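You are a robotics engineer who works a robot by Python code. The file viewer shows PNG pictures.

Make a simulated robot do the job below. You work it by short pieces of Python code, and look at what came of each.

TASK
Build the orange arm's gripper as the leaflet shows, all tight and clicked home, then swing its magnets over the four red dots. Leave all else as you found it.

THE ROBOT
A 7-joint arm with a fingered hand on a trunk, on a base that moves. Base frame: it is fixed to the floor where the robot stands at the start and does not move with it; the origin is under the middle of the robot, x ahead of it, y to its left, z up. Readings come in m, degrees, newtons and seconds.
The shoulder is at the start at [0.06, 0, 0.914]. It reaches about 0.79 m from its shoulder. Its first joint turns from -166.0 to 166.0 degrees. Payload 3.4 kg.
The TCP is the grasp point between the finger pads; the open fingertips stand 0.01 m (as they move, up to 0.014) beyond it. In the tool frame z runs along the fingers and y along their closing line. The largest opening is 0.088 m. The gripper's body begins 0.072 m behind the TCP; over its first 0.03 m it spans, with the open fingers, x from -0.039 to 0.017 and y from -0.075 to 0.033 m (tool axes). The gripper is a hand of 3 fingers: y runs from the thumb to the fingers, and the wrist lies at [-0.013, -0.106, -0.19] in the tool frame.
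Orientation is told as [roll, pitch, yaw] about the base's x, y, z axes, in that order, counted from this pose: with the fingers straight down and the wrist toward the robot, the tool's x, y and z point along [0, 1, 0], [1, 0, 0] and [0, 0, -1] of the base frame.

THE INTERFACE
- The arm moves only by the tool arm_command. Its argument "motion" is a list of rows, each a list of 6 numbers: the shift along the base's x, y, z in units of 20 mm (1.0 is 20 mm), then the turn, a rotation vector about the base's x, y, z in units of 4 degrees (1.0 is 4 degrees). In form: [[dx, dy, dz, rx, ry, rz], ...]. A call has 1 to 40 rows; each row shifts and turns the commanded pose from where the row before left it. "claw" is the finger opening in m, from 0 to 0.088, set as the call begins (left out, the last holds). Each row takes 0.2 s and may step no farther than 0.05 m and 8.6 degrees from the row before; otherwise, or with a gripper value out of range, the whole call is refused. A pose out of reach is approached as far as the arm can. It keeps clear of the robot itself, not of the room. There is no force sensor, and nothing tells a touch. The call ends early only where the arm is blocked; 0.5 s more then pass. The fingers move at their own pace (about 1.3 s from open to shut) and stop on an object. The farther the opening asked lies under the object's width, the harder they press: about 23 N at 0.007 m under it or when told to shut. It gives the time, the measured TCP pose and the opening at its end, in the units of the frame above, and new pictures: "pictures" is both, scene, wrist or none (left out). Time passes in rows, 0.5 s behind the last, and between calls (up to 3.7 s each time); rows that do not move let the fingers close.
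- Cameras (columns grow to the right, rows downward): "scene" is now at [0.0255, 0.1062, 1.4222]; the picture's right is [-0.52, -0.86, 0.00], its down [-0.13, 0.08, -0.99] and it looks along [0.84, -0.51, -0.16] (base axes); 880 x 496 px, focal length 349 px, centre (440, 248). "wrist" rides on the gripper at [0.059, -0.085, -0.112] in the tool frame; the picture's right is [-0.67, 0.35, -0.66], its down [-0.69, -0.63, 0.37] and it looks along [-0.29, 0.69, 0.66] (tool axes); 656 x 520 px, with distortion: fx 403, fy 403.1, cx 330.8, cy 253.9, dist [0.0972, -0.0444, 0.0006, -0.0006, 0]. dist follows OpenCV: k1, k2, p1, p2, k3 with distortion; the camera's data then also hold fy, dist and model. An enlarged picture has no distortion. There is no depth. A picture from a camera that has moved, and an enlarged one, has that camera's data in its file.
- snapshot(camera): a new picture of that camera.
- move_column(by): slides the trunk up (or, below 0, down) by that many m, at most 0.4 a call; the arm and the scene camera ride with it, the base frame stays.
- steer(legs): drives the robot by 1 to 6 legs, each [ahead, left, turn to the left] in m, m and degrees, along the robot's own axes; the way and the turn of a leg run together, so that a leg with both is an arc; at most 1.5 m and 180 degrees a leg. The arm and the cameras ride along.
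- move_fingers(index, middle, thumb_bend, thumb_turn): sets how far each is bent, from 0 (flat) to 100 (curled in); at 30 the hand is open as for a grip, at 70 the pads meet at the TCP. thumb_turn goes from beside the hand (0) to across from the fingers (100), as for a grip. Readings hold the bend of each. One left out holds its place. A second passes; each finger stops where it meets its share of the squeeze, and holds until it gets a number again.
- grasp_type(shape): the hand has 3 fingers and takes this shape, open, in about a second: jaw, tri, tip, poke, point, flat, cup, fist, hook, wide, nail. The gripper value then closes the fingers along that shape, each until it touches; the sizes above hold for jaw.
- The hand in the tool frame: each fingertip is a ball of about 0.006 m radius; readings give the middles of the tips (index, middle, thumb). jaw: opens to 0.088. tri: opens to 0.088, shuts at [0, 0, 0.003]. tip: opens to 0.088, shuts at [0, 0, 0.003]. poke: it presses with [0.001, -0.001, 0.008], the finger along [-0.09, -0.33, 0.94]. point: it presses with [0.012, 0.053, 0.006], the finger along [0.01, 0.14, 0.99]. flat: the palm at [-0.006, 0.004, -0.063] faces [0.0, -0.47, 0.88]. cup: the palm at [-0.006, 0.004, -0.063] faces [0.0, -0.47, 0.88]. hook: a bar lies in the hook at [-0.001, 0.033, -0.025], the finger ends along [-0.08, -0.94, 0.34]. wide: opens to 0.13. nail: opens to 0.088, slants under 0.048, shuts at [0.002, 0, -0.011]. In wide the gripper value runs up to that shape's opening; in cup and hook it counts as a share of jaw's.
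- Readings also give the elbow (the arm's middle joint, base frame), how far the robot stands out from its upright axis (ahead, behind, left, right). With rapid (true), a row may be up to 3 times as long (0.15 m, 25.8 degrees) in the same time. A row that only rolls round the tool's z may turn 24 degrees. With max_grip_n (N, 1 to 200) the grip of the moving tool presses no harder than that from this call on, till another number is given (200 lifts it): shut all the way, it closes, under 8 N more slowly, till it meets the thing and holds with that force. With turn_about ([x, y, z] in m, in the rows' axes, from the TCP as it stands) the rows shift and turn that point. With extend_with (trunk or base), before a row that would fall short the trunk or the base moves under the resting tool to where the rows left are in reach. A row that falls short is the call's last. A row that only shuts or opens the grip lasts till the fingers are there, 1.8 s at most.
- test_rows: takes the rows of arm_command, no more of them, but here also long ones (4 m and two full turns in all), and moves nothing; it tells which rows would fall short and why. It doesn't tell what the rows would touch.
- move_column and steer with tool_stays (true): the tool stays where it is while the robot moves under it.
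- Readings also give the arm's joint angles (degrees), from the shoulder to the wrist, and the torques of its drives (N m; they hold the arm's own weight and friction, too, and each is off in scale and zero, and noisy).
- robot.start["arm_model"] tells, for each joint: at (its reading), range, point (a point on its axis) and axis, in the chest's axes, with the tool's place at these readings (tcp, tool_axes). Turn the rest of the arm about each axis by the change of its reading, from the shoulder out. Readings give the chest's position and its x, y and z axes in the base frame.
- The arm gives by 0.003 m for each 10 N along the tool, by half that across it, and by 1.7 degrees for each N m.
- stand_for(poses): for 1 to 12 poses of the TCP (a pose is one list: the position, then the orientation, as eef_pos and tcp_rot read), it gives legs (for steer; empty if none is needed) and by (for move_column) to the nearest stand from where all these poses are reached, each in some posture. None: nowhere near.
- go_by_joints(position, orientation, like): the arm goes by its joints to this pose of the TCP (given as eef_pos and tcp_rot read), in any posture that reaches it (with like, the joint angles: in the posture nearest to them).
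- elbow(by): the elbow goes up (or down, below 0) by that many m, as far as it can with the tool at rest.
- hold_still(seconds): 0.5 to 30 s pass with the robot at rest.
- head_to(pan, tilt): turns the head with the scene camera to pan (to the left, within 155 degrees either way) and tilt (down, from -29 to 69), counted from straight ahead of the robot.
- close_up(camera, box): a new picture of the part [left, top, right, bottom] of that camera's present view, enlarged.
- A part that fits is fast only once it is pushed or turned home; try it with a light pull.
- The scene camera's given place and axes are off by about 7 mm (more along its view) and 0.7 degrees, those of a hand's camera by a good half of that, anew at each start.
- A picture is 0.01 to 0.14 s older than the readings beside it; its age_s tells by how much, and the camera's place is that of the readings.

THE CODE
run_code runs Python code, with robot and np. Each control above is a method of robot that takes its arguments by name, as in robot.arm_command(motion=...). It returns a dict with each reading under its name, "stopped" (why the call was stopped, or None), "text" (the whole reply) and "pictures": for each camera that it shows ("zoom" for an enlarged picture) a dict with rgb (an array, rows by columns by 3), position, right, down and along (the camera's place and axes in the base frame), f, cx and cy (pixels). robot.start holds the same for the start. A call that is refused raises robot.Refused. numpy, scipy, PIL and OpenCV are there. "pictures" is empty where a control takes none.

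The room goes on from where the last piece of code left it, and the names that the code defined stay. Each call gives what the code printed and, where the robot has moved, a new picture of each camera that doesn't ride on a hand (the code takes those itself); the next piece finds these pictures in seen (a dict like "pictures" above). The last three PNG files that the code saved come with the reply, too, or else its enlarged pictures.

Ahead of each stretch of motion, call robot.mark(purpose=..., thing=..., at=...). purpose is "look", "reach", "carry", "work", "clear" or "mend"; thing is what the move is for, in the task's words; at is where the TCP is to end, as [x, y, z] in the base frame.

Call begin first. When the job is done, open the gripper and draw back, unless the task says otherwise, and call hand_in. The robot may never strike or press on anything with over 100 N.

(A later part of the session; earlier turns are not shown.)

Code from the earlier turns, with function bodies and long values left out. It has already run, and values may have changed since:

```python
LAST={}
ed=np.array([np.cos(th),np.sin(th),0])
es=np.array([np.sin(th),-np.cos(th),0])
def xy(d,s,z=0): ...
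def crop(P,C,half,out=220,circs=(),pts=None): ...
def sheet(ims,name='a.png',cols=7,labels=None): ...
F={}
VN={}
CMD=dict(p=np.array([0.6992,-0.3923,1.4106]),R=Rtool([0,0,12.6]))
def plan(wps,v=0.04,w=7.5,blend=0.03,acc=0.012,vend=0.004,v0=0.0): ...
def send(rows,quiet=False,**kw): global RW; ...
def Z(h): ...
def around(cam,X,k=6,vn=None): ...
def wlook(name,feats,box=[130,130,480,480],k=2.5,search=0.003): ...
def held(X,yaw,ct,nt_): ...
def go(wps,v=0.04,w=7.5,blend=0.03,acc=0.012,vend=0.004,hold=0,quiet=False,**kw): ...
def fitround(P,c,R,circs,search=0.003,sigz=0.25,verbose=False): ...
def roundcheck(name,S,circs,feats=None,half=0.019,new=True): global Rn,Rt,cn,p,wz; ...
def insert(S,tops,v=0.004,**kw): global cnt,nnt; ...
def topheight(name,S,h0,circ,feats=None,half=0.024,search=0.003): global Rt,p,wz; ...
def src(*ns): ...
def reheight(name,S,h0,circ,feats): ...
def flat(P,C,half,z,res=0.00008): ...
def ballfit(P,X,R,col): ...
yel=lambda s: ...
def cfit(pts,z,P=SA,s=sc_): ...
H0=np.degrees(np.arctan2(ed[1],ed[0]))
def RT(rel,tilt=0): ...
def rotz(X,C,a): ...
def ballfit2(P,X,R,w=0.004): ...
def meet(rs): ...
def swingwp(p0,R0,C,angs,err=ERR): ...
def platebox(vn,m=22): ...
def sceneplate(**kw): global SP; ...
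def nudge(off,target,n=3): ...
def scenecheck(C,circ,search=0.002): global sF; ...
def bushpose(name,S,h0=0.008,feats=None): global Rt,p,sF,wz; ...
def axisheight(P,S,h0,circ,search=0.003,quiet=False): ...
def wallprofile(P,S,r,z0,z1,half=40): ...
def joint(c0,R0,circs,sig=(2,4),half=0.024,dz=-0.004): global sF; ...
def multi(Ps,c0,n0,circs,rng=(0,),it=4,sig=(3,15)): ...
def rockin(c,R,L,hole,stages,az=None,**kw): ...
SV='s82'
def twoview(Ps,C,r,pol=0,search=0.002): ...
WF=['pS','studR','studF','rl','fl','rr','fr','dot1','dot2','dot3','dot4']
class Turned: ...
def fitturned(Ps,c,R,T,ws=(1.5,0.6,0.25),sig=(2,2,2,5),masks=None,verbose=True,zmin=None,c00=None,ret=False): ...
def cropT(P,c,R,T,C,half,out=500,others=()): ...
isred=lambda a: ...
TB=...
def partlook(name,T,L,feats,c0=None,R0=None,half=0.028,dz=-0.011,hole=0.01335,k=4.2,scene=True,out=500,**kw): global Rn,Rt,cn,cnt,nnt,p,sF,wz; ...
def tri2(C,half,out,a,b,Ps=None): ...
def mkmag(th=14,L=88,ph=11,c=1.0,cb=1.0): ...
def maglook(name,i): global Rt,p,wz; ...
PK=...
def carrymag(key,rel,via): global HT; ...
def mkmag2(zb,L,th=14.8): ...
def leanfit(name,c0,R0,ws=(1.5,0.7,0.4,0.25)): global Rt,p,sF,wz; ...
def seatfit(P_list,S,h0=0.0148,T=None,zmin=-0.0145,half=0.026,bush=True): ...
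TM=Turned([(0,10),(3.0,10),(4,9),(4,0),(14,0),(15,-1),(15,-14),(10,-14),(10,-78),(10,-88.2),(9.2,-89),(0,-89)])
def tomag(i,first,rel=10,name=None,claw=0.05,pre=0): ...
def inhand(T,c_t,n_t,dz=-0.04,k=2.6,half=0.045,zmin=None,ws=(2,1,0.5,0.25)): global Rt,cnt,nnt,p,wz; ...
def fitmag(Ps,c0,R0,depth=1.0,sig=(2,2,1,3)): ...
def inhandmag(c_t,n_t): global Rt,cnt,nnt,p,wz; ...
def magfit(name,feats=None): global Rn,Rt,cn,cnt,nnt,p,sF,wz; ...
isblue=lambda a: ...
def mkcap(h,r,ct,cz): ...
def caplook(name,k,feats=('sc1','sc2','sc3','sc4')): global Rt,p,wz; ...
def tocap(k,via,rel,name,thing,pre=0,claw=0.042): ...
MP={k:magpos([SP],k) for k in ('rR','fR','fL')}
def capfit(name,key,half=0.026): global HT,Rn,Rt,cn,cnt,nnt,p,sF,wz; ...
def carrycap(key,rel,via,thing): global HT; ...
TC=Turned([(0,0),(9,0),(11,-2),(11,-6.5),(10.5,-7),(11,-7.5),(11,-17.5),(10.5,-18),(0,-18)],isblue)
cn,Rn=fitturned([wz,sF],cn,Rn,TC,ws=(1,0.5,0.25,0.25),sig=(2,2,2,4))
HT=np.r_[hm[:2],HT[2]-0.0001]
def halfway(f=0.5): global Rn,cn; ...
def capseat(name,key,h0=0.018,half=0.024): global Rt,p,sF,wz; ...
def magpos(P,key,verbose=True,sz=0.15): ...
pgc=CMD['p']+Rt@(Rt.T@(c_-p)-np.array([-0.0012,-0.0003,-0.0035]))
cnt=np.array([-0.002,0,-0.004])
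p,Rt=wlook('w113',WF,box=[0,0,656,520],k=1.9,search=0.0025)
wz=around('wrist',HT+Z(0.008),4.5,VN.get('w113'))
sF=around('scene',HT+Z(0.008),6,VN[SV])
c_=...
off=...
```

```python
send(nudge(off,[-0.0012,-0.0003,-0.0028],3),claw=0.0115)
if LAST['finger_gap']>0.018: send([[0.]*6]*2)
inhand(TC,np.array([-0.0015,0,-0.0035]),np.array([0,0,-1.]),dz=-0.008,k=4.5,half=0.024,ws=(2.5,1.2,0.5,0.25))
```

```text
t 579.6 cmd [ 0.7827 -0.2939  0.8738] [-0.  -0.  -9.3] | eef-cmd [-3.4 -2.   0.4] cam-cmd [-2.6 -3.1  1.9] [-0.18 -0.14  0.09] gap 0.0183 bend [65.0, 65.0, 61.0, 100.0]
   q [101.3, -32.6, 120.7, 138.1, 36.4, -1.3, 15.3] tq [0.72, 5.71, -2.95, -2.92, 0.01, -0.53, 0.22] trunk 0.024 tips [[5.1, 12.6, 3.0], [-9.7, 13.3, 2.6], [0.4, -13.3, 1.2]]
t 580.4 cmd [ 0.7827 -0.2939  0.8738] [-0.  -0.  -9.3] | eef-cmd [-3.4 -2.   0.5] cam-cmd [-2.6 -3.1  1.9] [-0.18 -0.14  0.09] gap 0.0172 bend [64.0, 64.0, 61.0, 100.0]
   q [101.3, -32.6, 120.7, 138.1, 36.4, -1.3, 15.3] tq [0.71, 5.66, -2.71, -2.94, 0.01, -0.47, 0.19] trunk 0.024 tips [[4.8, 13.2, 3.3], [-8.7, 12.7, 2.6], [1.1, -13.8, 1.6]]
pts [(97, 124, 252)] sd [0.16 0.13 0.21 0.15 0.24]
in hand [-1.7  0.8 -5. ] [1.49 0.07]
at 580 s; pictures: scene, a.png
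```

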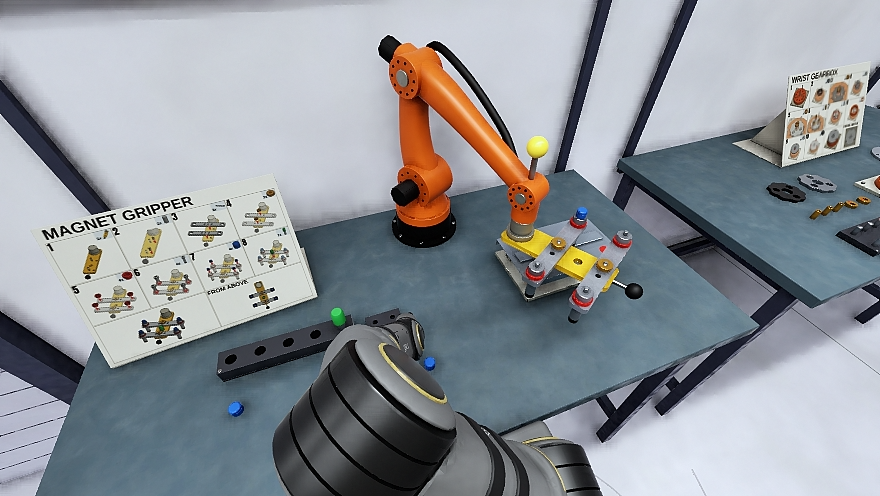

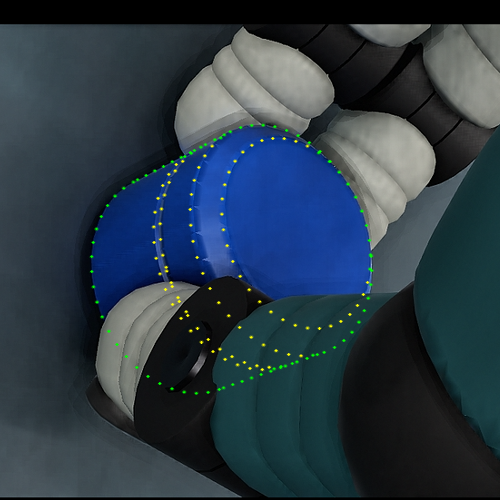

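```python
MP.update({k:magpos([SP],k) for k in ('fR','fL','rL')})
ER=np.array([-0.0013,-0.0018,-0.0003]);nnt=np.array([0,0,-1.])
def carrycap(key,rel,via,thing):
    global HT
    HT=MP[key].copy();pt,Rp=held(HT+Z(0.031),H0+rel,cnt,nnt);pt=pt-ER
    robot.mark(purpose='carry',thing=thing,at=[float(x) for x in pt-Z(0.013)])
    return go(via+[(pt+Z(0.022),Rp),(pt,Rp)],v=0.042,acc=0.01,vend=0.003,blend=0.025)
carrycap('fR',-15,[CMD['p']+Z(0.06)+0.004*ed,(xy(0.24,0.76,1.07),RT(-20)),(xy(0.21,0.92,1.088),RT(-17)),(xy(0.215,1.06,1.088),RT(-15))],'second blue cap')
B,hm=capfit('w115','fR')
```

```text
fR head [-0.22  0.6  -0.08]
fL head [-0.08 -0.11  0.01]
rL head [ 0.02 -0.22 -0.  ]
t 585.5 cmd [ 0.8795 -0.7744  1.0608] [-0.   0.  -2.3] | eef-cmd [-1.5 -1.3 -0.9] cam-cmd [-3.3 -1.6  1.3] [-0.03 -0.26 -0.08] gap 0.0167 bend [67.0, 65.0, 62.0, 100.0]
   q [69.8, 31.8, 15.4, 74.1, 22.3, 49.1, -54.3] tq [0.58, -10.76, 0.86, -5.65, 0.3, -0.29, 0.21] trunk 0.024 tips [[5.7, 10.7, 2.2], [-10.0, 12.4, 3.2], [0.1, -12.6, 1.7]]
w115 noise [ 1.01  0.03 -0.9   0.03  0.02 -0.06] res {'rr': 0.07, 'fr': 0.04, 'dot2': 0.06}
w115 true-cmd [-2.44 -1.6   0.31] [-0.   -0.24 -0.14]
pts [(95, 119, 255), (70, 80, 135)] sd [0.1  0.07 0.12 0.14 0.22]
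fR head [ 0.16  0.47 -0.4 ]
head-HT [ 0.37 -0.13 -0.32] cap top [-1.07  0.06 33.21] tilt [ 1.3 -0.6] bottom [-1.48  0.23 15.21] wrist only [-1.32  0.2  15.11] in tool [-1.9  0.9 -6.6]
at 585 s; pictures: scene, a.png
```

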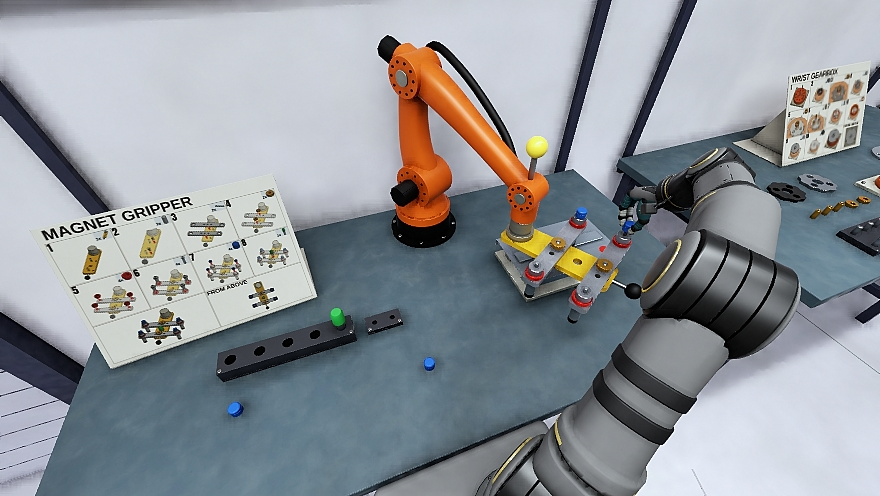

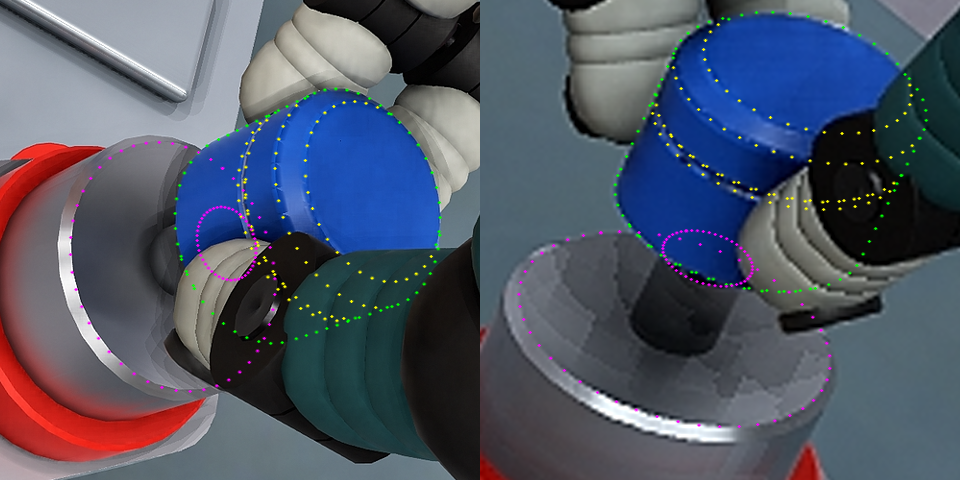

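```python
def capon(key,nm,thing):
    global HT,B,hm
    HT=hm.copy();halfway(0.7)
    robot.mark(purpose='carry',thing=thing,at=[float(x) for x in CMD['p']-Z(0.012)])
    insert(HT,[0.0298,0.0215],v=0.003)
    B,hm=capfit(nm,key)
    return np.linalg.norm(B[:2])<0.0012 and B[2]<0.005 and np.linalg.norm(Rn[:2,2])<0.09
def cappress(key,nm,thing,rel):
    global HT
    er=p-CMD['p'];er[2]=0;R_=RT(rel)
    robot.mark(purpose='work',thing=thing+' (press it home)',at=[float(x) for x in HT+Z(0.0264)])
    pt=HT+Z(0.033)-R_@np.array([-0.001,0,0])-er
    send([[0.]*6]+plan([CMD['p']+Z(0.011),(pt,R_)],v=0.008,w=2,acc=0.005,vend=0.004,blend=0.003),claw=0.028,quiet=True)
    print('before:',end=' ');c0_,_=capseat(nm+'a',key,0.0195)
    if np.linalg.norm((c0_-HT)[:2])>0.0015 or c0_[2]-HT[2]>0.0215: print('not on its pin');return
    d=Rt@(Rt.T@(c0_-p)-np.array([-0.001,0,0]));d[2]=0;d*=np.linalg.norm(d)>0.001
    send([[0.]*6]*2+plan([CMD['p']+d-Z(0.003),np.r_[(CMD['p']+d)[:2],HT[2]+0.0182]],v=0.004,acc=0.004,vend=0.002,blend=0.001)+[[0.]*6],claw=0.0)
    go([np.r_[CMD['p'][:2],HT[2]+0.032]],v=0.007,acc=0.005,vend=0.005,quiet=True)
    print('after:',end=' ');return capseat(nm+'b',key,0.0185)
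if capon('fR','w116','second blue cap'): cappress('fR','w117','second blue cap',-15)
```

```text
t 587.1 cmd [ 0.8812 -0.7747  1.0488] [-0.4 -0.9 -2.3] | eef-cmd [-2.6 -2.4  0.1] cam-cmd [-2.3 -2.2 -0.8] [-0.1  -0.28 -0.2 ] gap 0.0154 bend [66.0, 65.0, 62.0, 100.0]
   q [70.4, 32.2, 16.1, 76.3, 23.5, 46.0, -56.4] tq [1.3, -11.07, 1.25, -5.55, 0.32, -0.37, 0.16] trunk 0.024 tips [[5.7, 10.8, 2.7], [-9.0, 13.2, 3.2], [0.0, -14.5, 2.1]]
w116 noise [ 0.02 -0.05  0.3   0.04  0.01  0.02] res {'rr': 0.03, 'fr': 0.02, 'dot2': 0.07}
w116 true-cmd [-2.25 -2.09 -0.61] [-0.06 -0.27 -0.18]
pts [(92, 113, 256), (62, 64, 131)] sd [0.12 0.08 0.13 0.13 0.22]
fR head [ 0.2   0.12 -1.13]
head-HT [ 0.05 -0.35 -0.73] cap top [ 0.15 -0.33 20.42] tilt [0.9 1.1] bottom [-0.12 -0.68  2.43] wrist only [-0.05 -0.69  2.36] in tool [-1.6  0.7 -6.4]
before: w117a noise [ 0.05 -1.51 -0.78 -0.04  0.05 -0.02] res {'rr': 0.01, 'fr': 0.02, 'dot2': 0.06}
w117a true-cmd [-3.08 -2.65 -0.45] [-0.25 -0.07 -0.24]
pts [(114, 149, 249), (89, 95, 135)] sd [0.07 0.05 0.1  0.13 0.19]
head [ 0.04 -0.42 -0.2 ] cap over head [-0.37 -0.26 19.65] [-0.2 -0.1] in tool [-1.   0.5 13.1]
t 591.8 cmd [ 0.8816 -0.7749  1.0524] [-0.  -0.  -2.3] | eef-cmd [-2.2 -2.1  9.1] cam-cmd [-2.2 -0.4  9.3] [-0.38 -0.68 -0.26] gap 0.0 bend [71.0, 72.0, 71.0, 100.0]
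   q [69.3, 32.3, 15.2, 73.5, 22.3, 48.5, -54.2] tq [0.98, -1.89, -1.27, 1.72, -1.32, 1.16, 0.02] trunk 0.024 tips [[6.0, 1.2, 3.1], [-7.9, -0.5, 1.5], [-1.3, 0.4, 0.7]]
after: w117b noise [ 0.57 -0.82  0.22  0.03  0.03  0.11] res {'rr': 0.04, 'fr': 0.08, 'dot2': 0.14}
w117b true-cmd [-2.59 -2.75 -0.22] [-0.23 -0.03 -0.19]
pts [(154, 189, 249), (66, 100, 137)] sd [0.07 0.05 0.11 0.12 0.13]
head [-0.38 -0.08 -0.16] cap over head [-0.02 -0.01 18.14] [-0.1 -0. ] in tool [-0.4 -0.1 13.8]
at 593 s; pictures: scene, a.png
```

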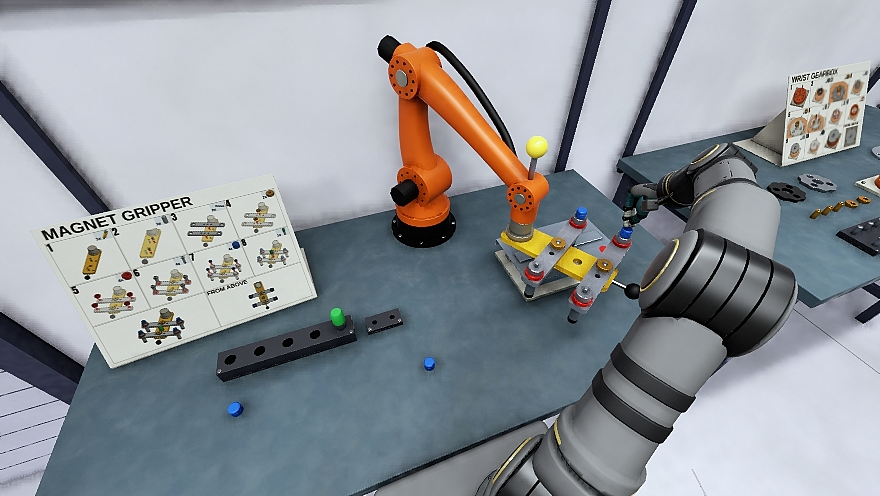

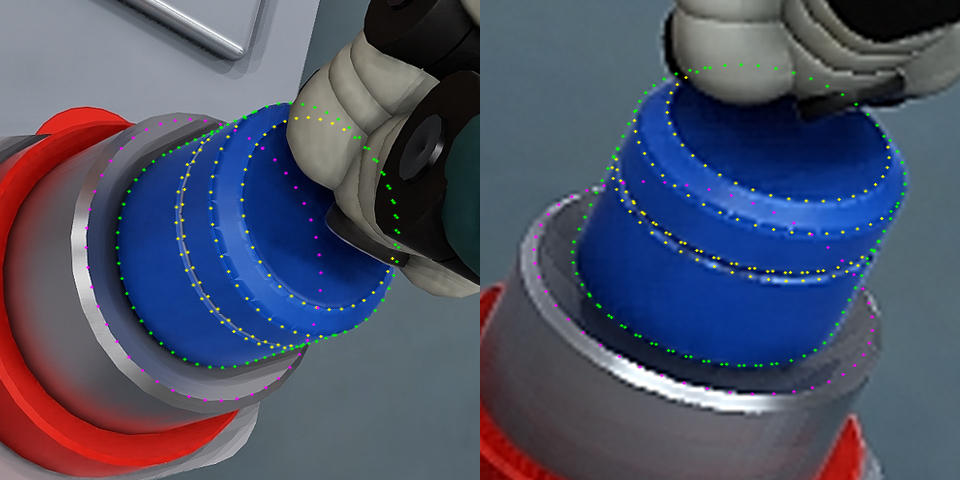

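```python
ERC=np.array([-0.0028,-0.002,0.0005])
off=tocap('cap3',[CMD['p']+Z(0.022)-0.01*es,(xy(0.21,1.0,1.092),RT(-25)),(xy(0.215,0.88,1.09),RT(-42)),(xy(0.205,0.73,1.05),RT(-60))],-62,'w118','third blue cap')
sceneplate(keys=PK,mininl=0.6)
```

```text
t 597.5 cmd [ 0.7355 -0.3365  0.8748] [ -0.   -0.  -49.3] | eef-cmd [-2.8 -2.5  0.6] cam-cmd [-2.8 -1.3  0.6] [-0.13  0.1   0.03] gap 0.0406 bend [51.0, 51.0, 53.0, 100.0]
   q [83.6, -48.4, 108.3, 137.9, 18.8, 26.8, 76.5] tq [1.16, 6.13, -3.85, -1.63, -0.21, -0.29, 0.13] trunk 0.024 tips [[5.2, 27.1, 3.1], [-9.0, 27.3, 2.4], [0.3, -27.9, 1.8]]
w118 noise [-0.36 -0.54 -0.14 -0.01  0.01 -0.02] res {'sc2': 0.01}
w118 true-cmd [-3.23 -1.9   0.51] [-0.14  0.11  0.01]
pts [(163, 202, 246)] sd [0.02 0.09 0.1  0.13 0.1 ]
shift [ 0.  -0.2 -0. ] in tool [-1.   0.2 -2.5]
plate moved [-0.26  0.29 -0.07] total [ 105.4 -203.9] 30.23 {'pS': 0.06, 'studR': 0.08, 'studF': 0.06, 'rl': 0.03, 'fl': 0.06}
at 597 s; pictures: scene, a.png
```

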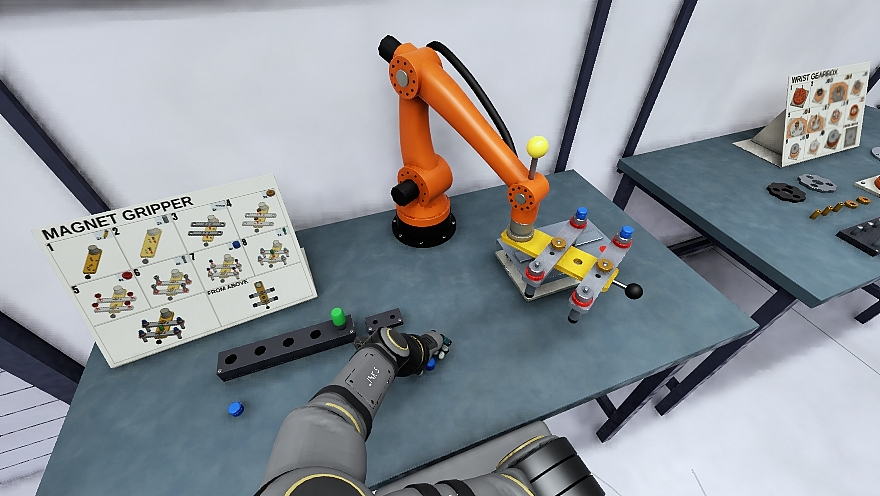

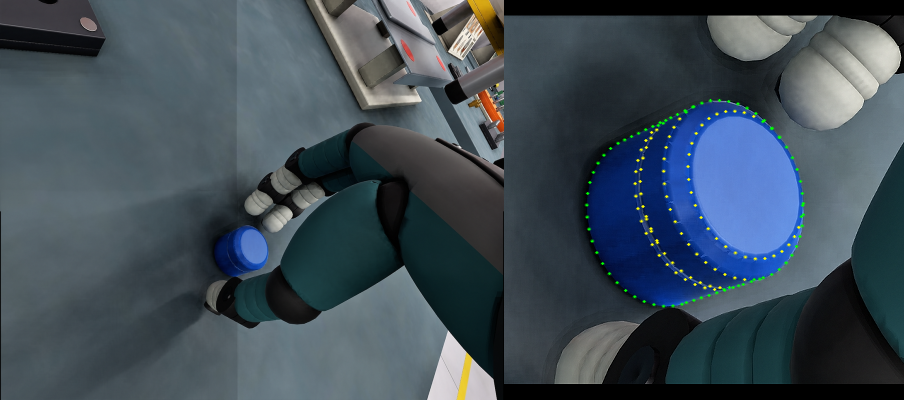

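```python
MP.update({k:magpos([SP],k) for k in ('fL','rL')})
send([[0.]*6]*3,claw=0.0115)
if LAST['finger_gap']>0.0195: send([[0.]*6]*2)
cnt=np.array([-0.0018,0.0007,-0.006]);nnt=np.array([0,0,-1.]);ER=np.array([-0.002,-0.0016,0.0])
carrycap('rL',10,[CMD['p']+Z(0.05)+0.004*ed,(xy(0.215,0.76,1.05),RT(-35)),(xy(0.2125,0.86,1.088),RT(0))],'third blue cap')
B,hm=capfit('w119','rL')
```

```text
fL head [-0.06 -0.14  0.01]
rL head [ 0.06 -0.27  0.  ]
t 599.3 cmd [ 0.7355 -0.3365  0.8748] [ -0.   -0.  -49.3] | eef-cmd [-2.8 -2.6  0.5] cam-cmd [-2.8 -1.4  0.7] [-0.14  0.11  0.02] gap 0.0158 bend [63.0, 63.0, 63.0, 100.0]
   q [83.6, -48.4, 108.3, 137.9, 18.8, 26.8, 76.5] tq [0.89, 5.44, -4.09, -2.0, -0.19, -0.23, 0.18] trunk 0.024 tips [[4.9, 15.0, 2.3], [-9.3, 13.8, 3.8], [1.3, -12.9, 1.8]]
t 603.3 cmd [ 0.8188 -0.56    1.0596] [ 0.   0.  22.7] | eef-cmd [-2.4 -1.6  0.3] cam-cmd [-3.1 -2.2 -0.2] [ 0.05 -0.16 -0.32] gap 0.0162 bend [63.0, 64.0, 63.0, 100.0]
   q [25.3, -0.2, -19.5, 116.0, 41.0, 48.7, -78.1] tq [0.68, -6.08, -0.14, -5.44, 0.31, -0.16, 0.24] trunk 0.024 tips [[5.6, 14.8, 3.4], [-9.3, 13.8, 3.8], [-0.2, -13.4, 2.1]]
w119 noise [ 0.35 -0.37  0.09 -0.02 -0.01  0.  ] res {'pS': 0.04, 'studR': 0.04}
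w119 true-cmd [-2.74 -2.62 -0.06] [ 0.03 -0.17 -0.32]
pts [(87, 123, 256), (87, 95, 132)] sd [0.1  0.03 0.1  0.19 0.2 ]
rL head [ 0.31 -0.38 -0.51]
head-HT [ 0.25 -0.11 -0.52] cap top [-0.49  0.41 28.83] tilt [2.4 2.1] bottom [-1.25 -0.24 10.86] wrist only [-0.77 -0.22 10.6 ] in tool [-0.6  1.5 -3.9]
at 603 s; pictures: scene, a.png
```

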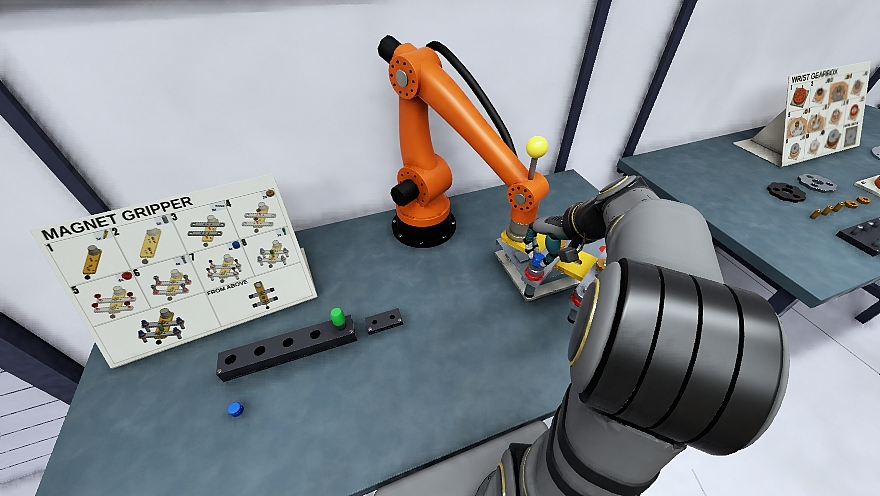

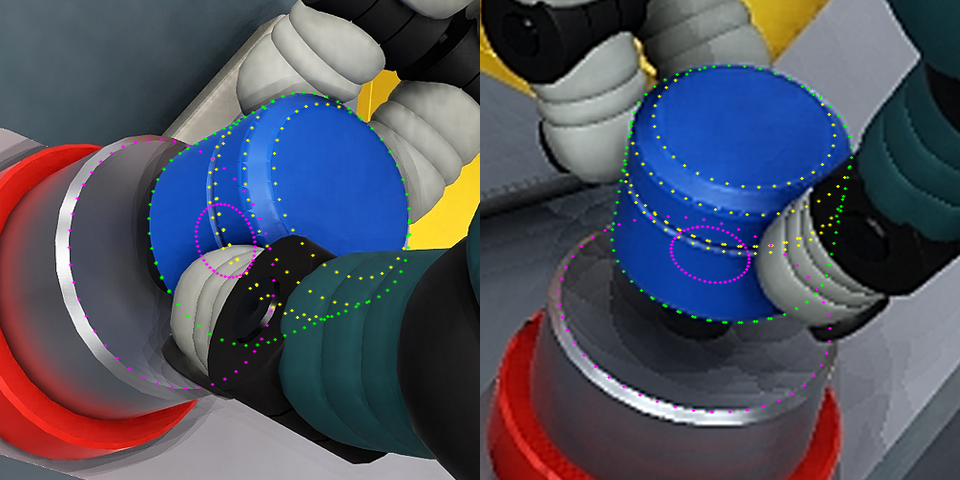

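```python
HT=hm.copy();cn=cn+np.array([0.0002,0,0]);halfway(0.7)
robot.mark(purpose='work',thing='third blue cap (press it on)',at=[float(x) for x in CMD['p']-Z(0.0114)])
insert(HT,[0.0295,0.0215],v=0.003)
B,hm=capfit('w120','rL')
if np.linalg.norm(B[:2])<0.0012 and B[2]<0.005:
    go([CMD['p']-Z(B[2]+0.0055)],v=0.003,acc=0.003,vend=0.002,hold=1)
    cnt0=cnt.copy();B,hm=capfit('w121','rL')
```

```text
t 604.8 cmd [ 0.8197 -0.5602  1.0519] [ 0.7 -2.1 22.7] | eef-cmd [-2.3 -1.9 -1. ] cam-cmd [-3.5 -2.2 -0.5] [-0.11 -0.13 -0.39] gap 0.0162 bend [64.0, 65.0, 63.0, 100.0]
   q [25.8, 0.3, -20.1, 117.7, 45.5, 47.8, -82.7] tq [0.45, -5.38, -0.09, -5.7, 0.39, -0.17, 0.17] trunk 0.024 tips [[4.5, 12.7, 3.6], [-9.7, 13.2, 2.2], [0.7, -13.7, 2.4]]
w120 noise [ 0.83  0.22  0.33 -0.   -0.03  0.03] res {'pS': 0.03, 'studR': 0.02}
w120 true-cmd [-2.61 -1.98 -0.11] [-0.11 -0.16 -0.37]
pts [(91, 118, 247), (76, 89, 137)] sd [0.1  0.03 0.1  0.17 0.21]
rL head [ 0.6  -0.28 -1.37]
head-HT [ 0.29  0.09 -0.86] cap top [-0.65  0.59 21.56] tilt [-2.3  1.4] bottom [0.08 0.13 3.58] wrist only [0.19 0.12 3.4 ] in tool [-0.5  0.7 -3.9]
t 605.9 cmd [ 0.8197 -0.5602  1.0428] [ 0.7 -2.1 22.7] | eef-cmd [-1.8 -2.7  4.2] cam-cmd [-1.8 -2.7  4.5] [-0.07 -0.25 -0.41] gap 0.0162 bend [64.0, 65.0, 63.0, 100.0]
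   q [25.9, 1.1, -20.1, 118.1, 46.7, 47.1, -84.1] tq [0.53, -2.23, -0.04, -2.28, -0.42, -0.06, 0.11] trunk 0.024 tips [[4.5, 12.7, 3.6], [-9.7, 13.2, 2.2], [0.8, -12.9, 1.4]]
w121 noise [-0.36  0.16 -0.63  0.01  0.03 -0.  ] res {'studR': 0.02}
w121 true-cmd [-2.19 -2.51  3.8 ] [-0.05 -0.22 -0.41]
pts [(98, 121, 254), (86, 94, 134)] sd [0.1  0.03 0.1  0.18 0.22]
rL head [-0.71 -0.06  1.13]
head-HT [-1.02  0.32  1.64] cap top [-0.08  0.37 18.53] tilt [-1.   0.3] bottom [0.23 0.26 0.54] wrist only [0.66 0.25 0.23] in tool [-0.2  1.  -6. ]
at 606 s; pictures: scene, a.png
```

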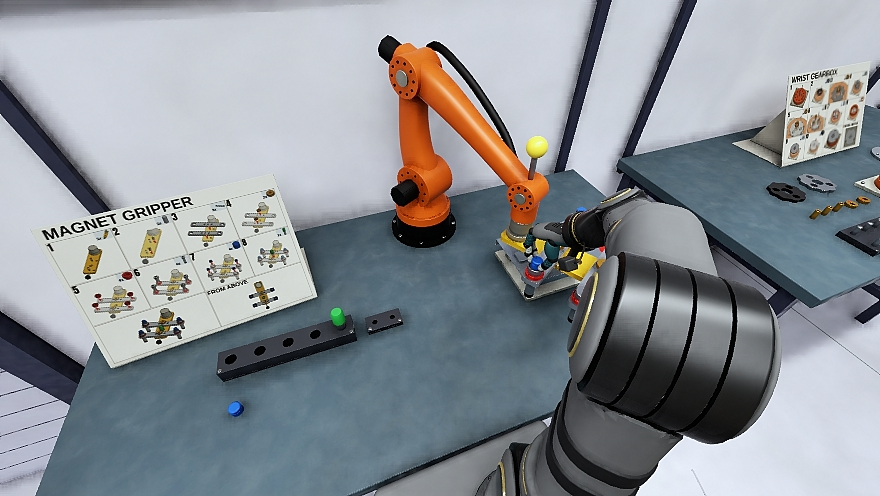

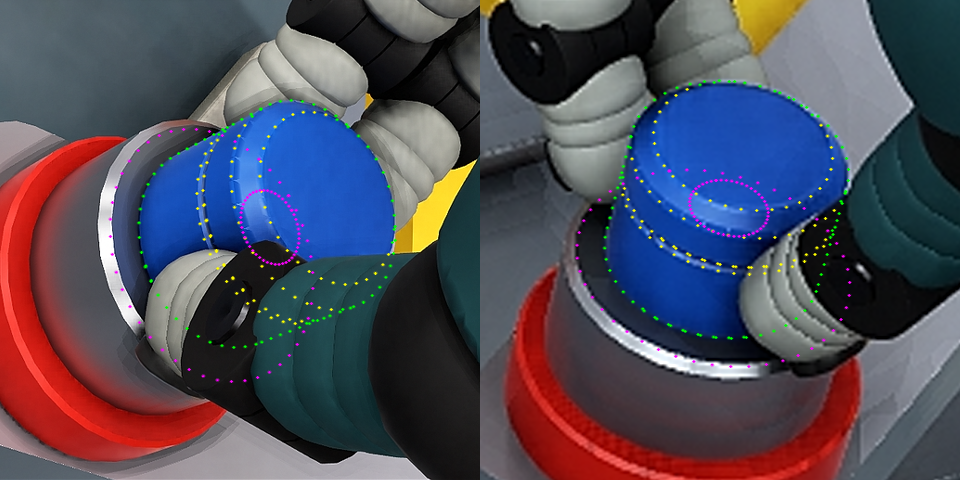

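```python
robot.mark(purpose='work',thing='third blue cap (light pull)',at=[float(x) for x in CMD['p']+Z(0.0085)])
def pullcheck(name,up):
    global p,Rt,wz,sF
    go([CMD['p']+Z(up)],v=0.003,acc=0.003,vend=0.002)
    p,Rt=wlook(name,WF,box=[0,0,656,520],k=1.9,search=0.0025)
    wz=around('wrist',HT+Z(0.008),4.5,VN.get(name));sF=around('scene',HT+Z(0.008),6,VN[SV])
    c_,R_=fitturned([wz,sF],p+Rt@cnt,np.eye(3),TC,ws=(2.5,1.5,0.8,0.5,0.25),sig=(1,1,2,1));print('cap',((c_-HT)*1e3).round(2))
    for z0 in (0,c_[2]-0.0183-HT[2]):
        m_,_=fitturned([wz,sF],HT+Z(z0),np.eye(3),TM,ws=(0.8,0.5,0.25),sig=(0.5,0.5,1,0.5),zmin=-0.0135);print('head',((m_-HT)*1e3).round(2))
    sheet([crop(P,HT+Z(0.002),0.028,520,[(HT,0.014)]) for P in (wz,sF)],'a.png',2)
pullcheck('w122',0.0085)
```

```text
t 607.3 cmd [ 0.8197 -0.5602  1.0513] [ 0.7 -2.1 22.7] | eef-cmd [-1.6 -2.1 -1.2] cam-cmd [-1.9 -2.3 -0.1] [-0.11 -0.15 -0.38] gap 0.0157 bend [65.0, 64.0, 63.0, 100.0]
   q [25.8, 0.6, -20.1, 117.8, 45.8, 47.6, -83.0] tq [0.54, -7.04, -0.17, -5.86, 0.49, -0.08, 0.23] trunk 0.024 tips [[5.3, 12.8, 3.3], [-9.7, 13.2, 2.2], [-0.9, -12.8, 2.2]]
w122 noise [-0.11  0.23 -0.98  0.02  0.03  0.01] res {'pS': 0.04, 'studR': 0.06}
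w122 true-cmd [-2.51 -1.94 -0.92] [-0.1  -0.12 -0.37]
pts [(87, 102, 253), (78, 96, 131)] sd [0.11 0.03 0.1  0.16 0.23]
cap [-0.04  0.2  20.85]
pts [(64, 100, 276), (37, 61, 106)] sd [0.11 0.03 0.12 0.16 0.15]
head [0.03 0.67 0.38]
pts [(30, 78, 269), (23, 42, 103)] sd [0.15 0.04 0.18 0.21 0.23]
head [ 0.09 -0.65  2.72]
at 608 s; pictures: scene, a.png
```

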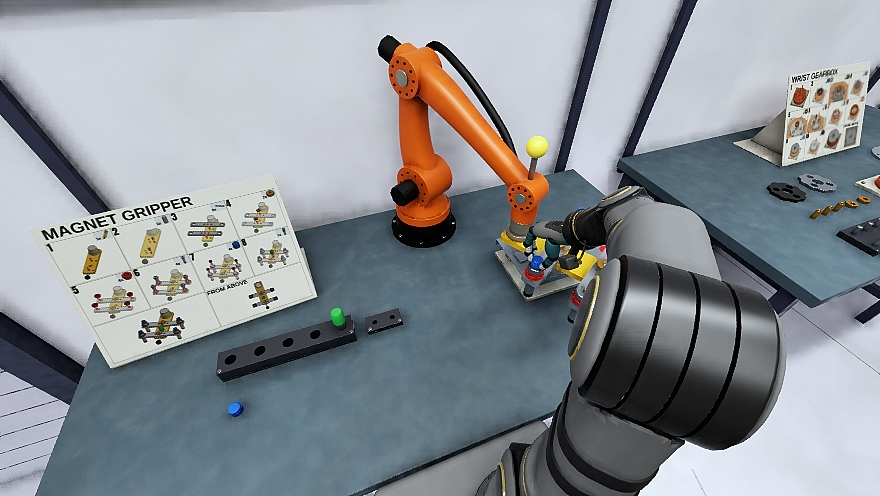

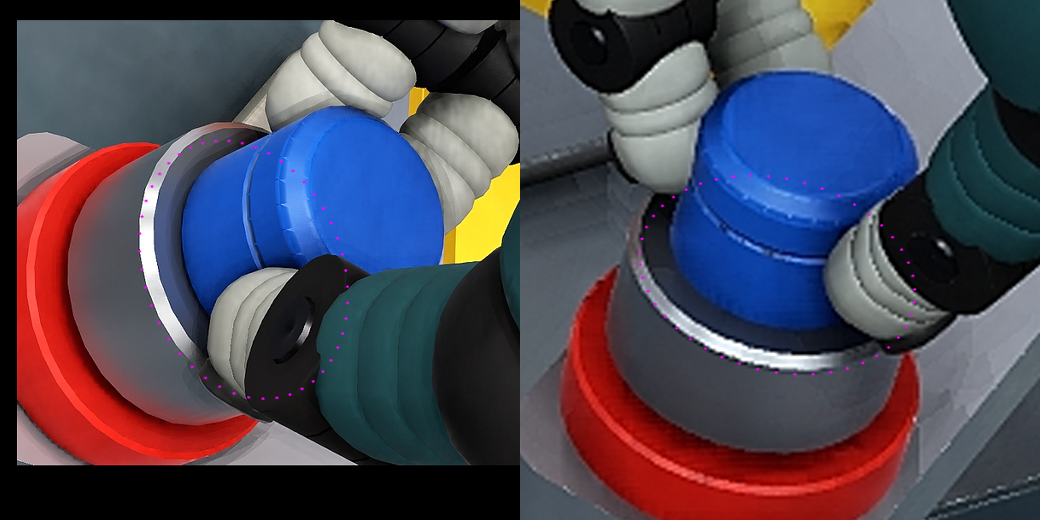

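```python
for z0 in (0.0015,0.002,0.0025):
    m_,Rm_=fitturned([wz,sF],HT+Z(z0)+[0,0.0004,0],np.eye(3),TM,ws=(1.5,1.0,0.5,0.25),sig=(0.7,0.7,1,1),zmin=-0.0141);print('head',((m_-HT)*1e3).round(2))
cB,RBs=fitturned([wz,sF],HT-Z(0.0135),np.eye(3),TB,ws=(1,0.5,0.25),sig=(0.5,0.5,2,2),zmin=-0.0088);print('bush',((cB-HT)*1e3).round(2),'head over bush',round((m_-cB)[2]*1e3,2))
sheet([cropT(P,m_,Rm_,TM,HT+Z(0.0),0.026,420) for P in (wz,sF)],'a.png',2)
```

```text
pts [(146, 162, 318), (47, 68, 130)] sd [0.08 0.02 0.11 0.12 0.12]
head [0.07 0.5  2.7 ]
pts [(144, 165, 319), (47, 66, 131)] sd [0.08 0.02 0.11 0.11 0.12]
head [0.05 0.5  2.73]
pts [(146, 161, 318), (46, 67, 131)] sd [0.08 0.02 0.11 0.11 0.12]
head [0.06 0.5  2.72]
pts [(142, 144, 423), (65, 68, 170)] sd [0.07 0.02 0.11 0.13 0.21]
bush [  0.09   0.76 -13.77] head over bush 16.49
at 608 s; pictures: a.png
```

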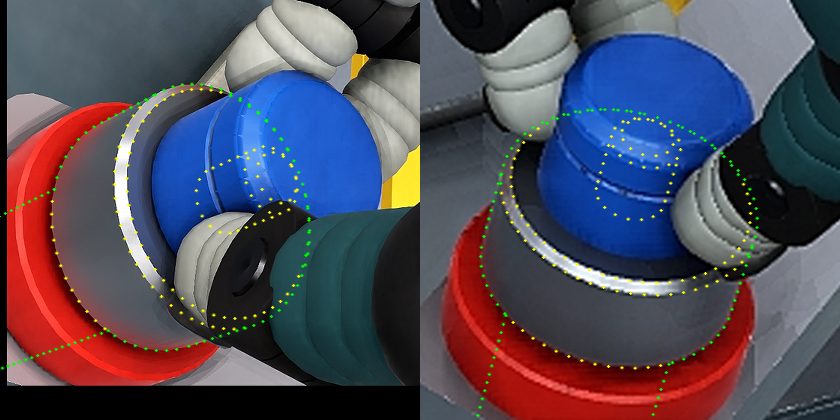

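```python
go([CMD['p']-Z(0.0025)],v=0.002,acc=0.002,vend=0.002,quiet=True)
ERC=np.array([-0.0025,-0.0022,0.0]);CO=np.array([-0.001,0.0002,-0.0022])
off=tocap('cap1',[CMD['p']+Z(0.04),(xy(0.235,0.76,1.08),RT(10)),(xy(0.24,0.58,1.04),RT(12))],14,'w123','fourth blue cap',pre=2)
sceneplate(keys=PK,mininl=0.6)
```

```text
t 615.2 cmd [0.6939 0.0326 0.8759] [ 0.   0.  26.7] | eef-cmd [-3.  -1.6 -1.9] cam-cmd [-2.9 -1.7 -0.4] [ 0.03 -0.03  0.03] gap 0.0408 bend [52.0, 51.0, 52.0, 100.0]
   q [-22.3, 52.5, 45.4, 94.2, -92.7, 50.3, 101.6] tq [1.12, -11.1, 3.47, -3.51, -0.38, -0.1, 0.22] trunk 0.024 tips [[4.6, 26.2, 2.9], [-10.6, 27.1, 4.1], [-0.8, -28.1, 2.1]]
w123 noise [ 0.03 -0.11  0.02 -0.   -0.   -0.  ] res {'sc4': 0.0}
w123 true-cmd [-2.85 -1.84 -0.38] [ 0.03 -0.03  0.03]
pts [(172, 215, 247)] sd [0.09 0.02 0.1  0.1  0.12]
shift [ 0.1  0.1 -0.3] in tool [-1.4  0.4 -2.3]
plate moved [-0.04  0.01  0.01] total [ 105.4 -203.8] 30.24 {'pS': 0.07, 'studR': 0.1, 'studF': 0.06, 'rl': 0.03, 'fl': 0.05}
at 615 s; pictures: scene, a.png
```

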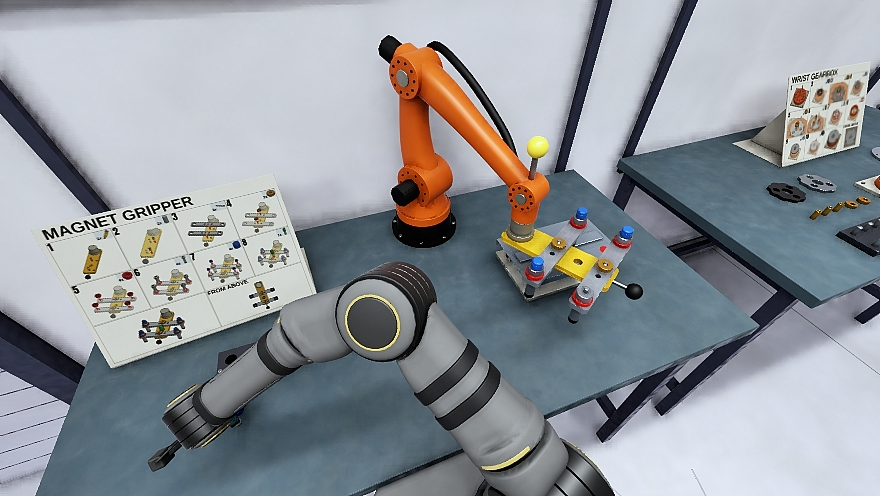

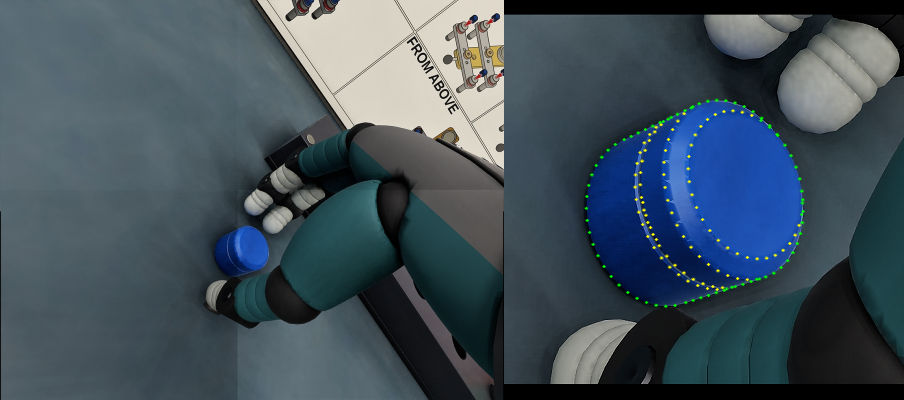

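```python
MP.update({k:magpos([SP],k) for k in ('fL',)})
send([[0.]*6]*3,claw=0.0115)
if LAST['finger_gap']>0.0195: send([[0.]*6]*2)
inhand(TC,np.array([-0.0015,0.0005,-0.0035]),np.array([0,0,-1.]),dz=-0.008,k=4.5,half=0.024,ws=(2.5,1.2,0.5,0.25))
cnt=cnt+[0,0,-0.0003];nnt=np.array([0,0,-1.]);ER=np.array([-0.0028,-0.002,0.0])
carrycap('fL',10,[CMD['p']+Z(0.06),(xy(0.245,0.52,1.03),RT(12)),(xy(0.235,0.72,1.085),RT(10)),(xy(0.15,0.87,1.092),RT(10))],'fourth blue cap')
B,hm=capfit('w124','fL')
```

```text
fL head [-0.2  -0.09 -0.01]
t 617.0 cmd [0.6939 0.0326 0.8759] [ 0.   0.  26.7] | eef-cmd [-3.5 -1.6 -1.6] cam-cmd [-3.4 -1.8 -0.1] [ 0.03 -0.05  0.01] gap 0.0142 bend [64.0, 63.0, 62.0, 100.0]
   q [-22.3, 52.4, 45.5, 94.3, -92.6, 50.4, 101.6] tq [0.72, -11.16, 3.5, -3.75, -0.27, -0.03, 0.2] trunk 0.024 tips [[4.7, 11.4, 2.4], [-9.5, 13.2, 4.2], [0.3, -15.3, 1.3]]
pts [(97, 134, 252)] sd [0.18 0.03 0.19 0.18 0.23]
in hand [-1.9  0.  -2. ] [-0.02 -0.06]
t 623.1 cmd [ 0.7473 -0.6254  1.0633] [ 0.   0.  22.7] | eef-cmd [-3.8 -3.5  1.4] cam-cmd [-3.  -2.7  1.2] [-0.37 -0.31 -0.1 ] gap 0.0155 bend [66.0, 63.0, 62.0, 100.0]
   q [29.2, -3.8, -31.7, 118.3, 39.5, 58.1, -90.6] tq [0.84, -4.19, 0.08, -5.06, 0.37, -0.04, 0.16] trunk 0.024 tips [[6.5, 11.4, 2.8], [-10.0, 13.1, 3.4], [0.2, -13.6, 2.4]]
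w124 noise [-0.07  0.63 -0.51  0.02  0.02  0.02] res {'studF': 0.02}
w124 true-cmd [-3.05 -2.02  0.61] [-0.34 -0.29 -0.08]
pts [(91, 113, 260), (73, 87, 133)] sd [0.08 0.03 0.09 0.19 0.22]
fL head [-0.11 -0.09  0.6 ]
head-HT [ 0.08 -0.    0.6 ] cap top [ 0.79 -1.38 32.07] tilt [ 4.2 -2.2] bottom [-0.53 -0.69 14.13] wrist only [ 0.4  -0.81 13.71] in tool [-3.6  0.5 -2.7]
at 623 s; pictures: scene, a.png
```

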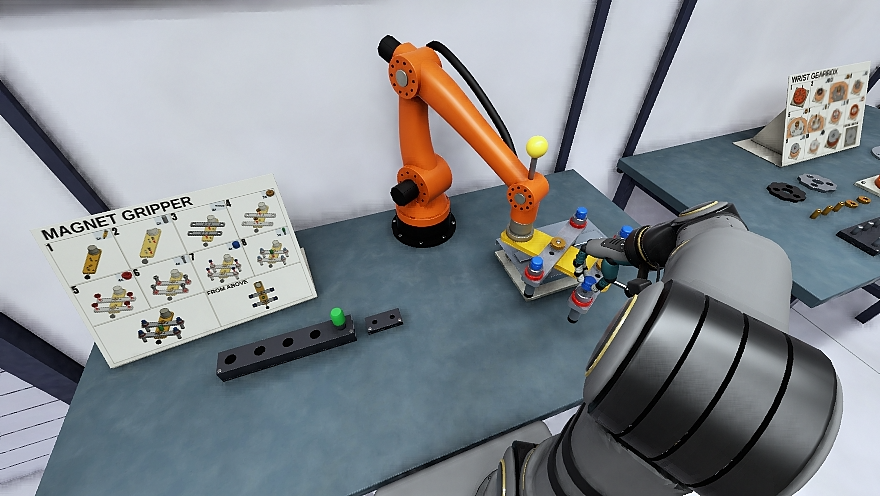

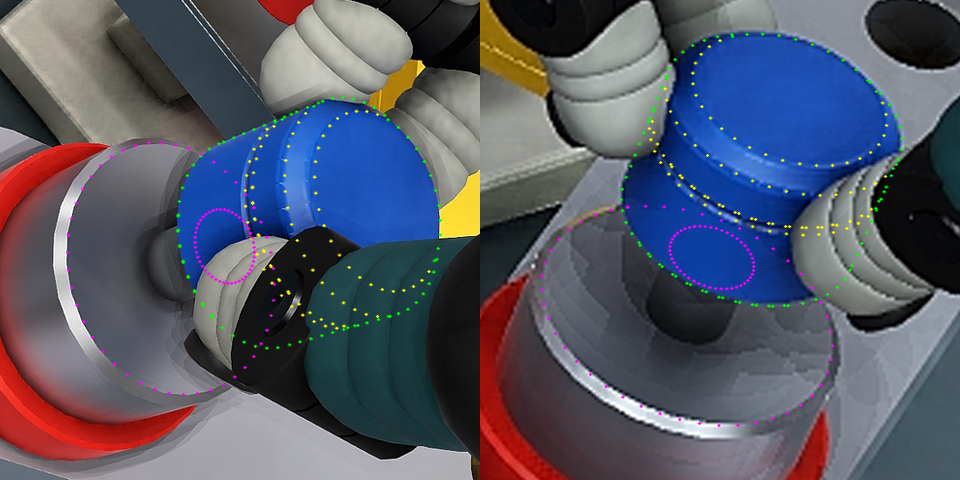

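```python
HT=MP['fL'].copy();cn=cn+np.array([0.0003,-0.00005,-0.00015]);halfway(0.75)
robot.mark(purpose='work',thing='fourth blue cap (press it on)',at=[float(x) for x in CMD['p']-Z(0.014)])
insert(HT,[0.0298,0.0215],v=0.003)
B,hm=capfit('w125','fL')
if np.linalg.norm(B[:2])<0.0012 and B[2]<0.005 and np.linalg.norm(Rn[:2,2])<0.1:
    go([CMD['p']-Z(B[2]+0.006)],v=0.003,acc=0.003,vend=0.002,hold=1)
    B,hm=capfit('w126','fL')
```

```text
t 625.0 cmd [ 0.7467 -0.6242  1.0528] [-2.7 -2.3 22.8] | eef-cmd [-2.3 -2.2 -0.7] cam-cmd [-1.9 -2.6 -0.7] [-0.01 -0.25 -0.14] gap 0.0152 bend [65.0, 63.0, 62.0, 100.0]
   q [29.2, -5.1, -32.3, 122.5, 43.2, 54.0, -96.5] tq [0.94, -4.63, -0.09, -5.22, 0.45, -0.12, 0.2] trunk 0.024 tips [[4.7, 11.8, 2.6], [-10.0, 13.7, 4.3], [0.2, -13.6, 2.4]]
w125 noise [-0.48  0.17  0.12  0.02  0.02  0.02] res {'studF': 0.02, 'dot4': 0.05}
w125 true-cmd [-2.35 -2.37 -0.65] [ 0.   -0.23 -0.12]
pts [(79, 101, 261), (68, 74, 136)] sd [0.1  0.03 0.09 0.16 0.23]
fL head [-0.24  0.01 -1.36]
head-HT [-0.04  0.1  -1.35] cap top [ 0.36 -0.18 20.25] tilt [-0.5 -0.4] bottom [ 0.51 -0.06  2.25] wrist only [ 0.97 -0.09  2.03] in tool [-3.1  0.2 -2.6]
t 626.5 cmd [ 0.7467 -0.6242  1.0446] [-2.7 -2.3 22.8] | eef-cmd [-2.6 -2.1  2.4] cam-cmd [-3.  -1.3  3.5] [-0.09 -0.36 -0.13] gap 0.0161 bend [66.0, 65.0, 62.0, 100.0]
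   q [29.2, -4.6, -32.5, 123.1, 44.0, 53.4, -97.7] tq [1.1, -0.93, -0.18, -2.37, -0.44, -0.26, 0.13] trunk 0.024 tips [[4.7, 11.8, 2.6], [-10.1, 11.6, 3.0], [0.9, -13.9, 1.9]]
w126 noise [ 0.26 -0.39 -0.39 -0.01 -0.01 -0.03] res {'studF': 0.03, 'dot4': 0.06}
w126 true-cmd [-2.78 -1.83  3.1 ] [-0.11 -0.38 -0.16]
pts [(78, 103, 264), (69, 86, 132)] sd [0.08 0.03 0.08 0.16 0.27]
fL head [-0.4   0.18 -1.97]
head-HT [-0.2   0.26 -1.97] cap top [-0.16  0.23 18.28] tilt [0.4 0.1] bottom [-0.3   0.19  0.28] wrist only [ 0.74  0.12 -0.32] in tool [-3.3  0.2 -5.1]
at 626 s; pictures: scene, a.png
```

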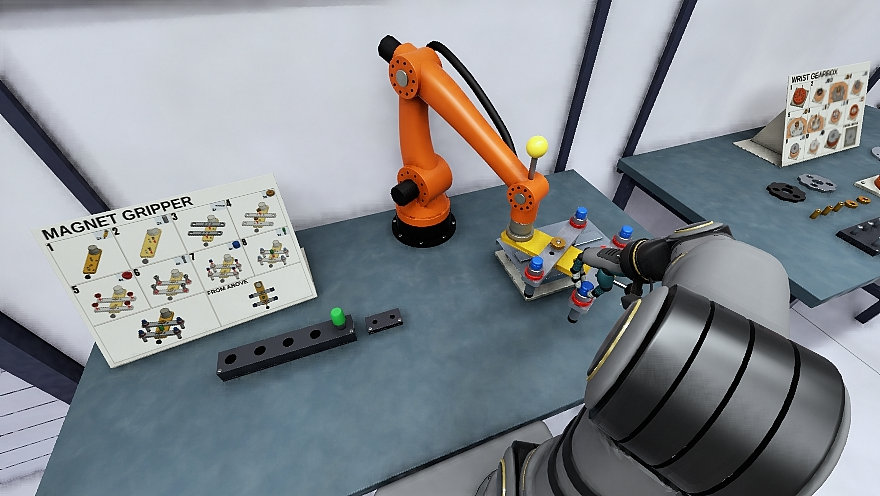

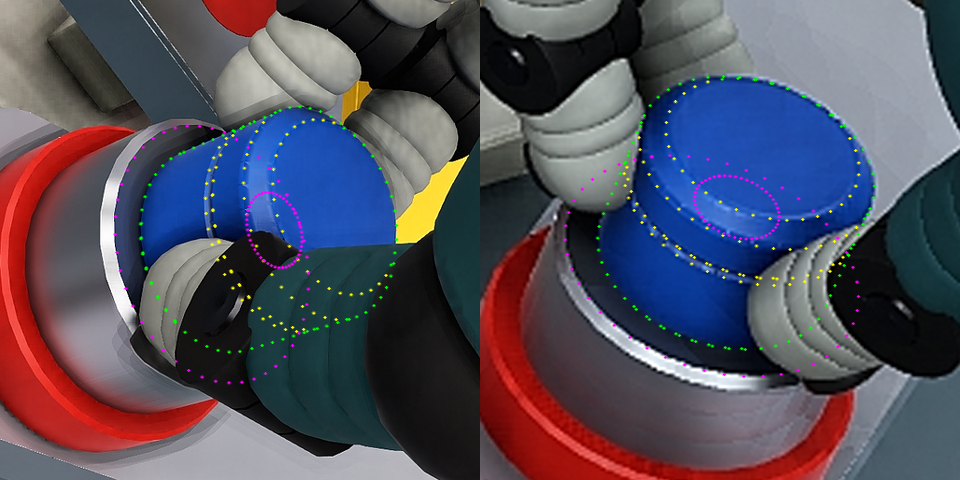

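```python
robot.mark(purpose='work',thing='fourth blue cap (light pull)',at=[float(x) for x in CMD['p']+Z(0.008)])
def pullcheck(name,up):
    global p,Rt,wz,sF
    go([CMD['p']+Z(up)],v=0.003,acc=0.003,vend=0.002)
    p,Rt=wlook(name,WF,box=[0,0,656,520],k=1.9,search=0.0025)
    wz=around('wrist',HT+Z(0.008),4.5,VN.get(name));sF=around('scene',HT+Z(0.008),6,VN[SV])
    c_,R_=fitturned([wz,sF],p+Rt@cnt,np.eye(3),TC,ws=(2.5,1.5,0.8,0.5,0.25),sig=(1,1,2,1));print('cap',((c_-HT)*1e3).round(2))
    for z0 in (0,c_[2]-0.0183-HT[2]):
        m_,Rm_=fitturned([wz,sF],HT+Z(z0),np.eye(3),TM,ws=(1.5,1.0,0.5,0.25),sig=(0.7,0.7,1,1),zmin=-0.0141);print('head',((m_-HT)*1e3).round(2))
    sheet([cropT(P,m_,Rm_,TM,HT+Z(0.002),0.028,480) for P in (wz,sF)],'a.png',2)
pullcheck('w127',0.008)
```

```text
t 627.5 cmd [ 0.7467 -0.6242  1.0526] [-2.7 -2.3 22.8] | eef-cmd [-2.2 -2.3 -1.3] cam-cmd [-2.6 -2.3 -0.8] [-0.05 -0.05 -0.11] gap 0.0151 bend [66.0, 64.0, 62.0, 100.0]
   q [29.1, -5.0, -32.3, 122.5, 43.0, 54.0, -96.3] tq [0.79, -5.36, 0.06, -6.22, 0.64, 0.01, 0.21] trunk 0.024 tips [[6.3, 10.9, 2.8], [-10.7, 13.4, 2.4], [0.1, -14.5, 2.2]]
w127 noise [-0.04  0.29 -0.23  0.03 -0.02  0.  ] res {'studF': 0.03, 'dot4': 0.06}
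w127 true-cmd [-2.48 -1.98 -0.92] [-0.02 -0.09 -0.11]
pts [(67, 94, 261), (76, 90, 135)] sd [0.1  0.04 0.09 0.18 0.24]
cap [ 0.57 -0.1  19.93]
pts [(148, 177, 305), (47, 71, 128)] sd [0.06 0.02 0.08 0.11 0.11]
head [ 0.71 -0.02  1.63]
pts [(156, 187, 306), (46, 72, 128)] sd [0.07 0.02 0.08 0.11 0.11]
head [ 0.68 -0.01  1.66]
at 628 s; pictures: scene, a.png
```

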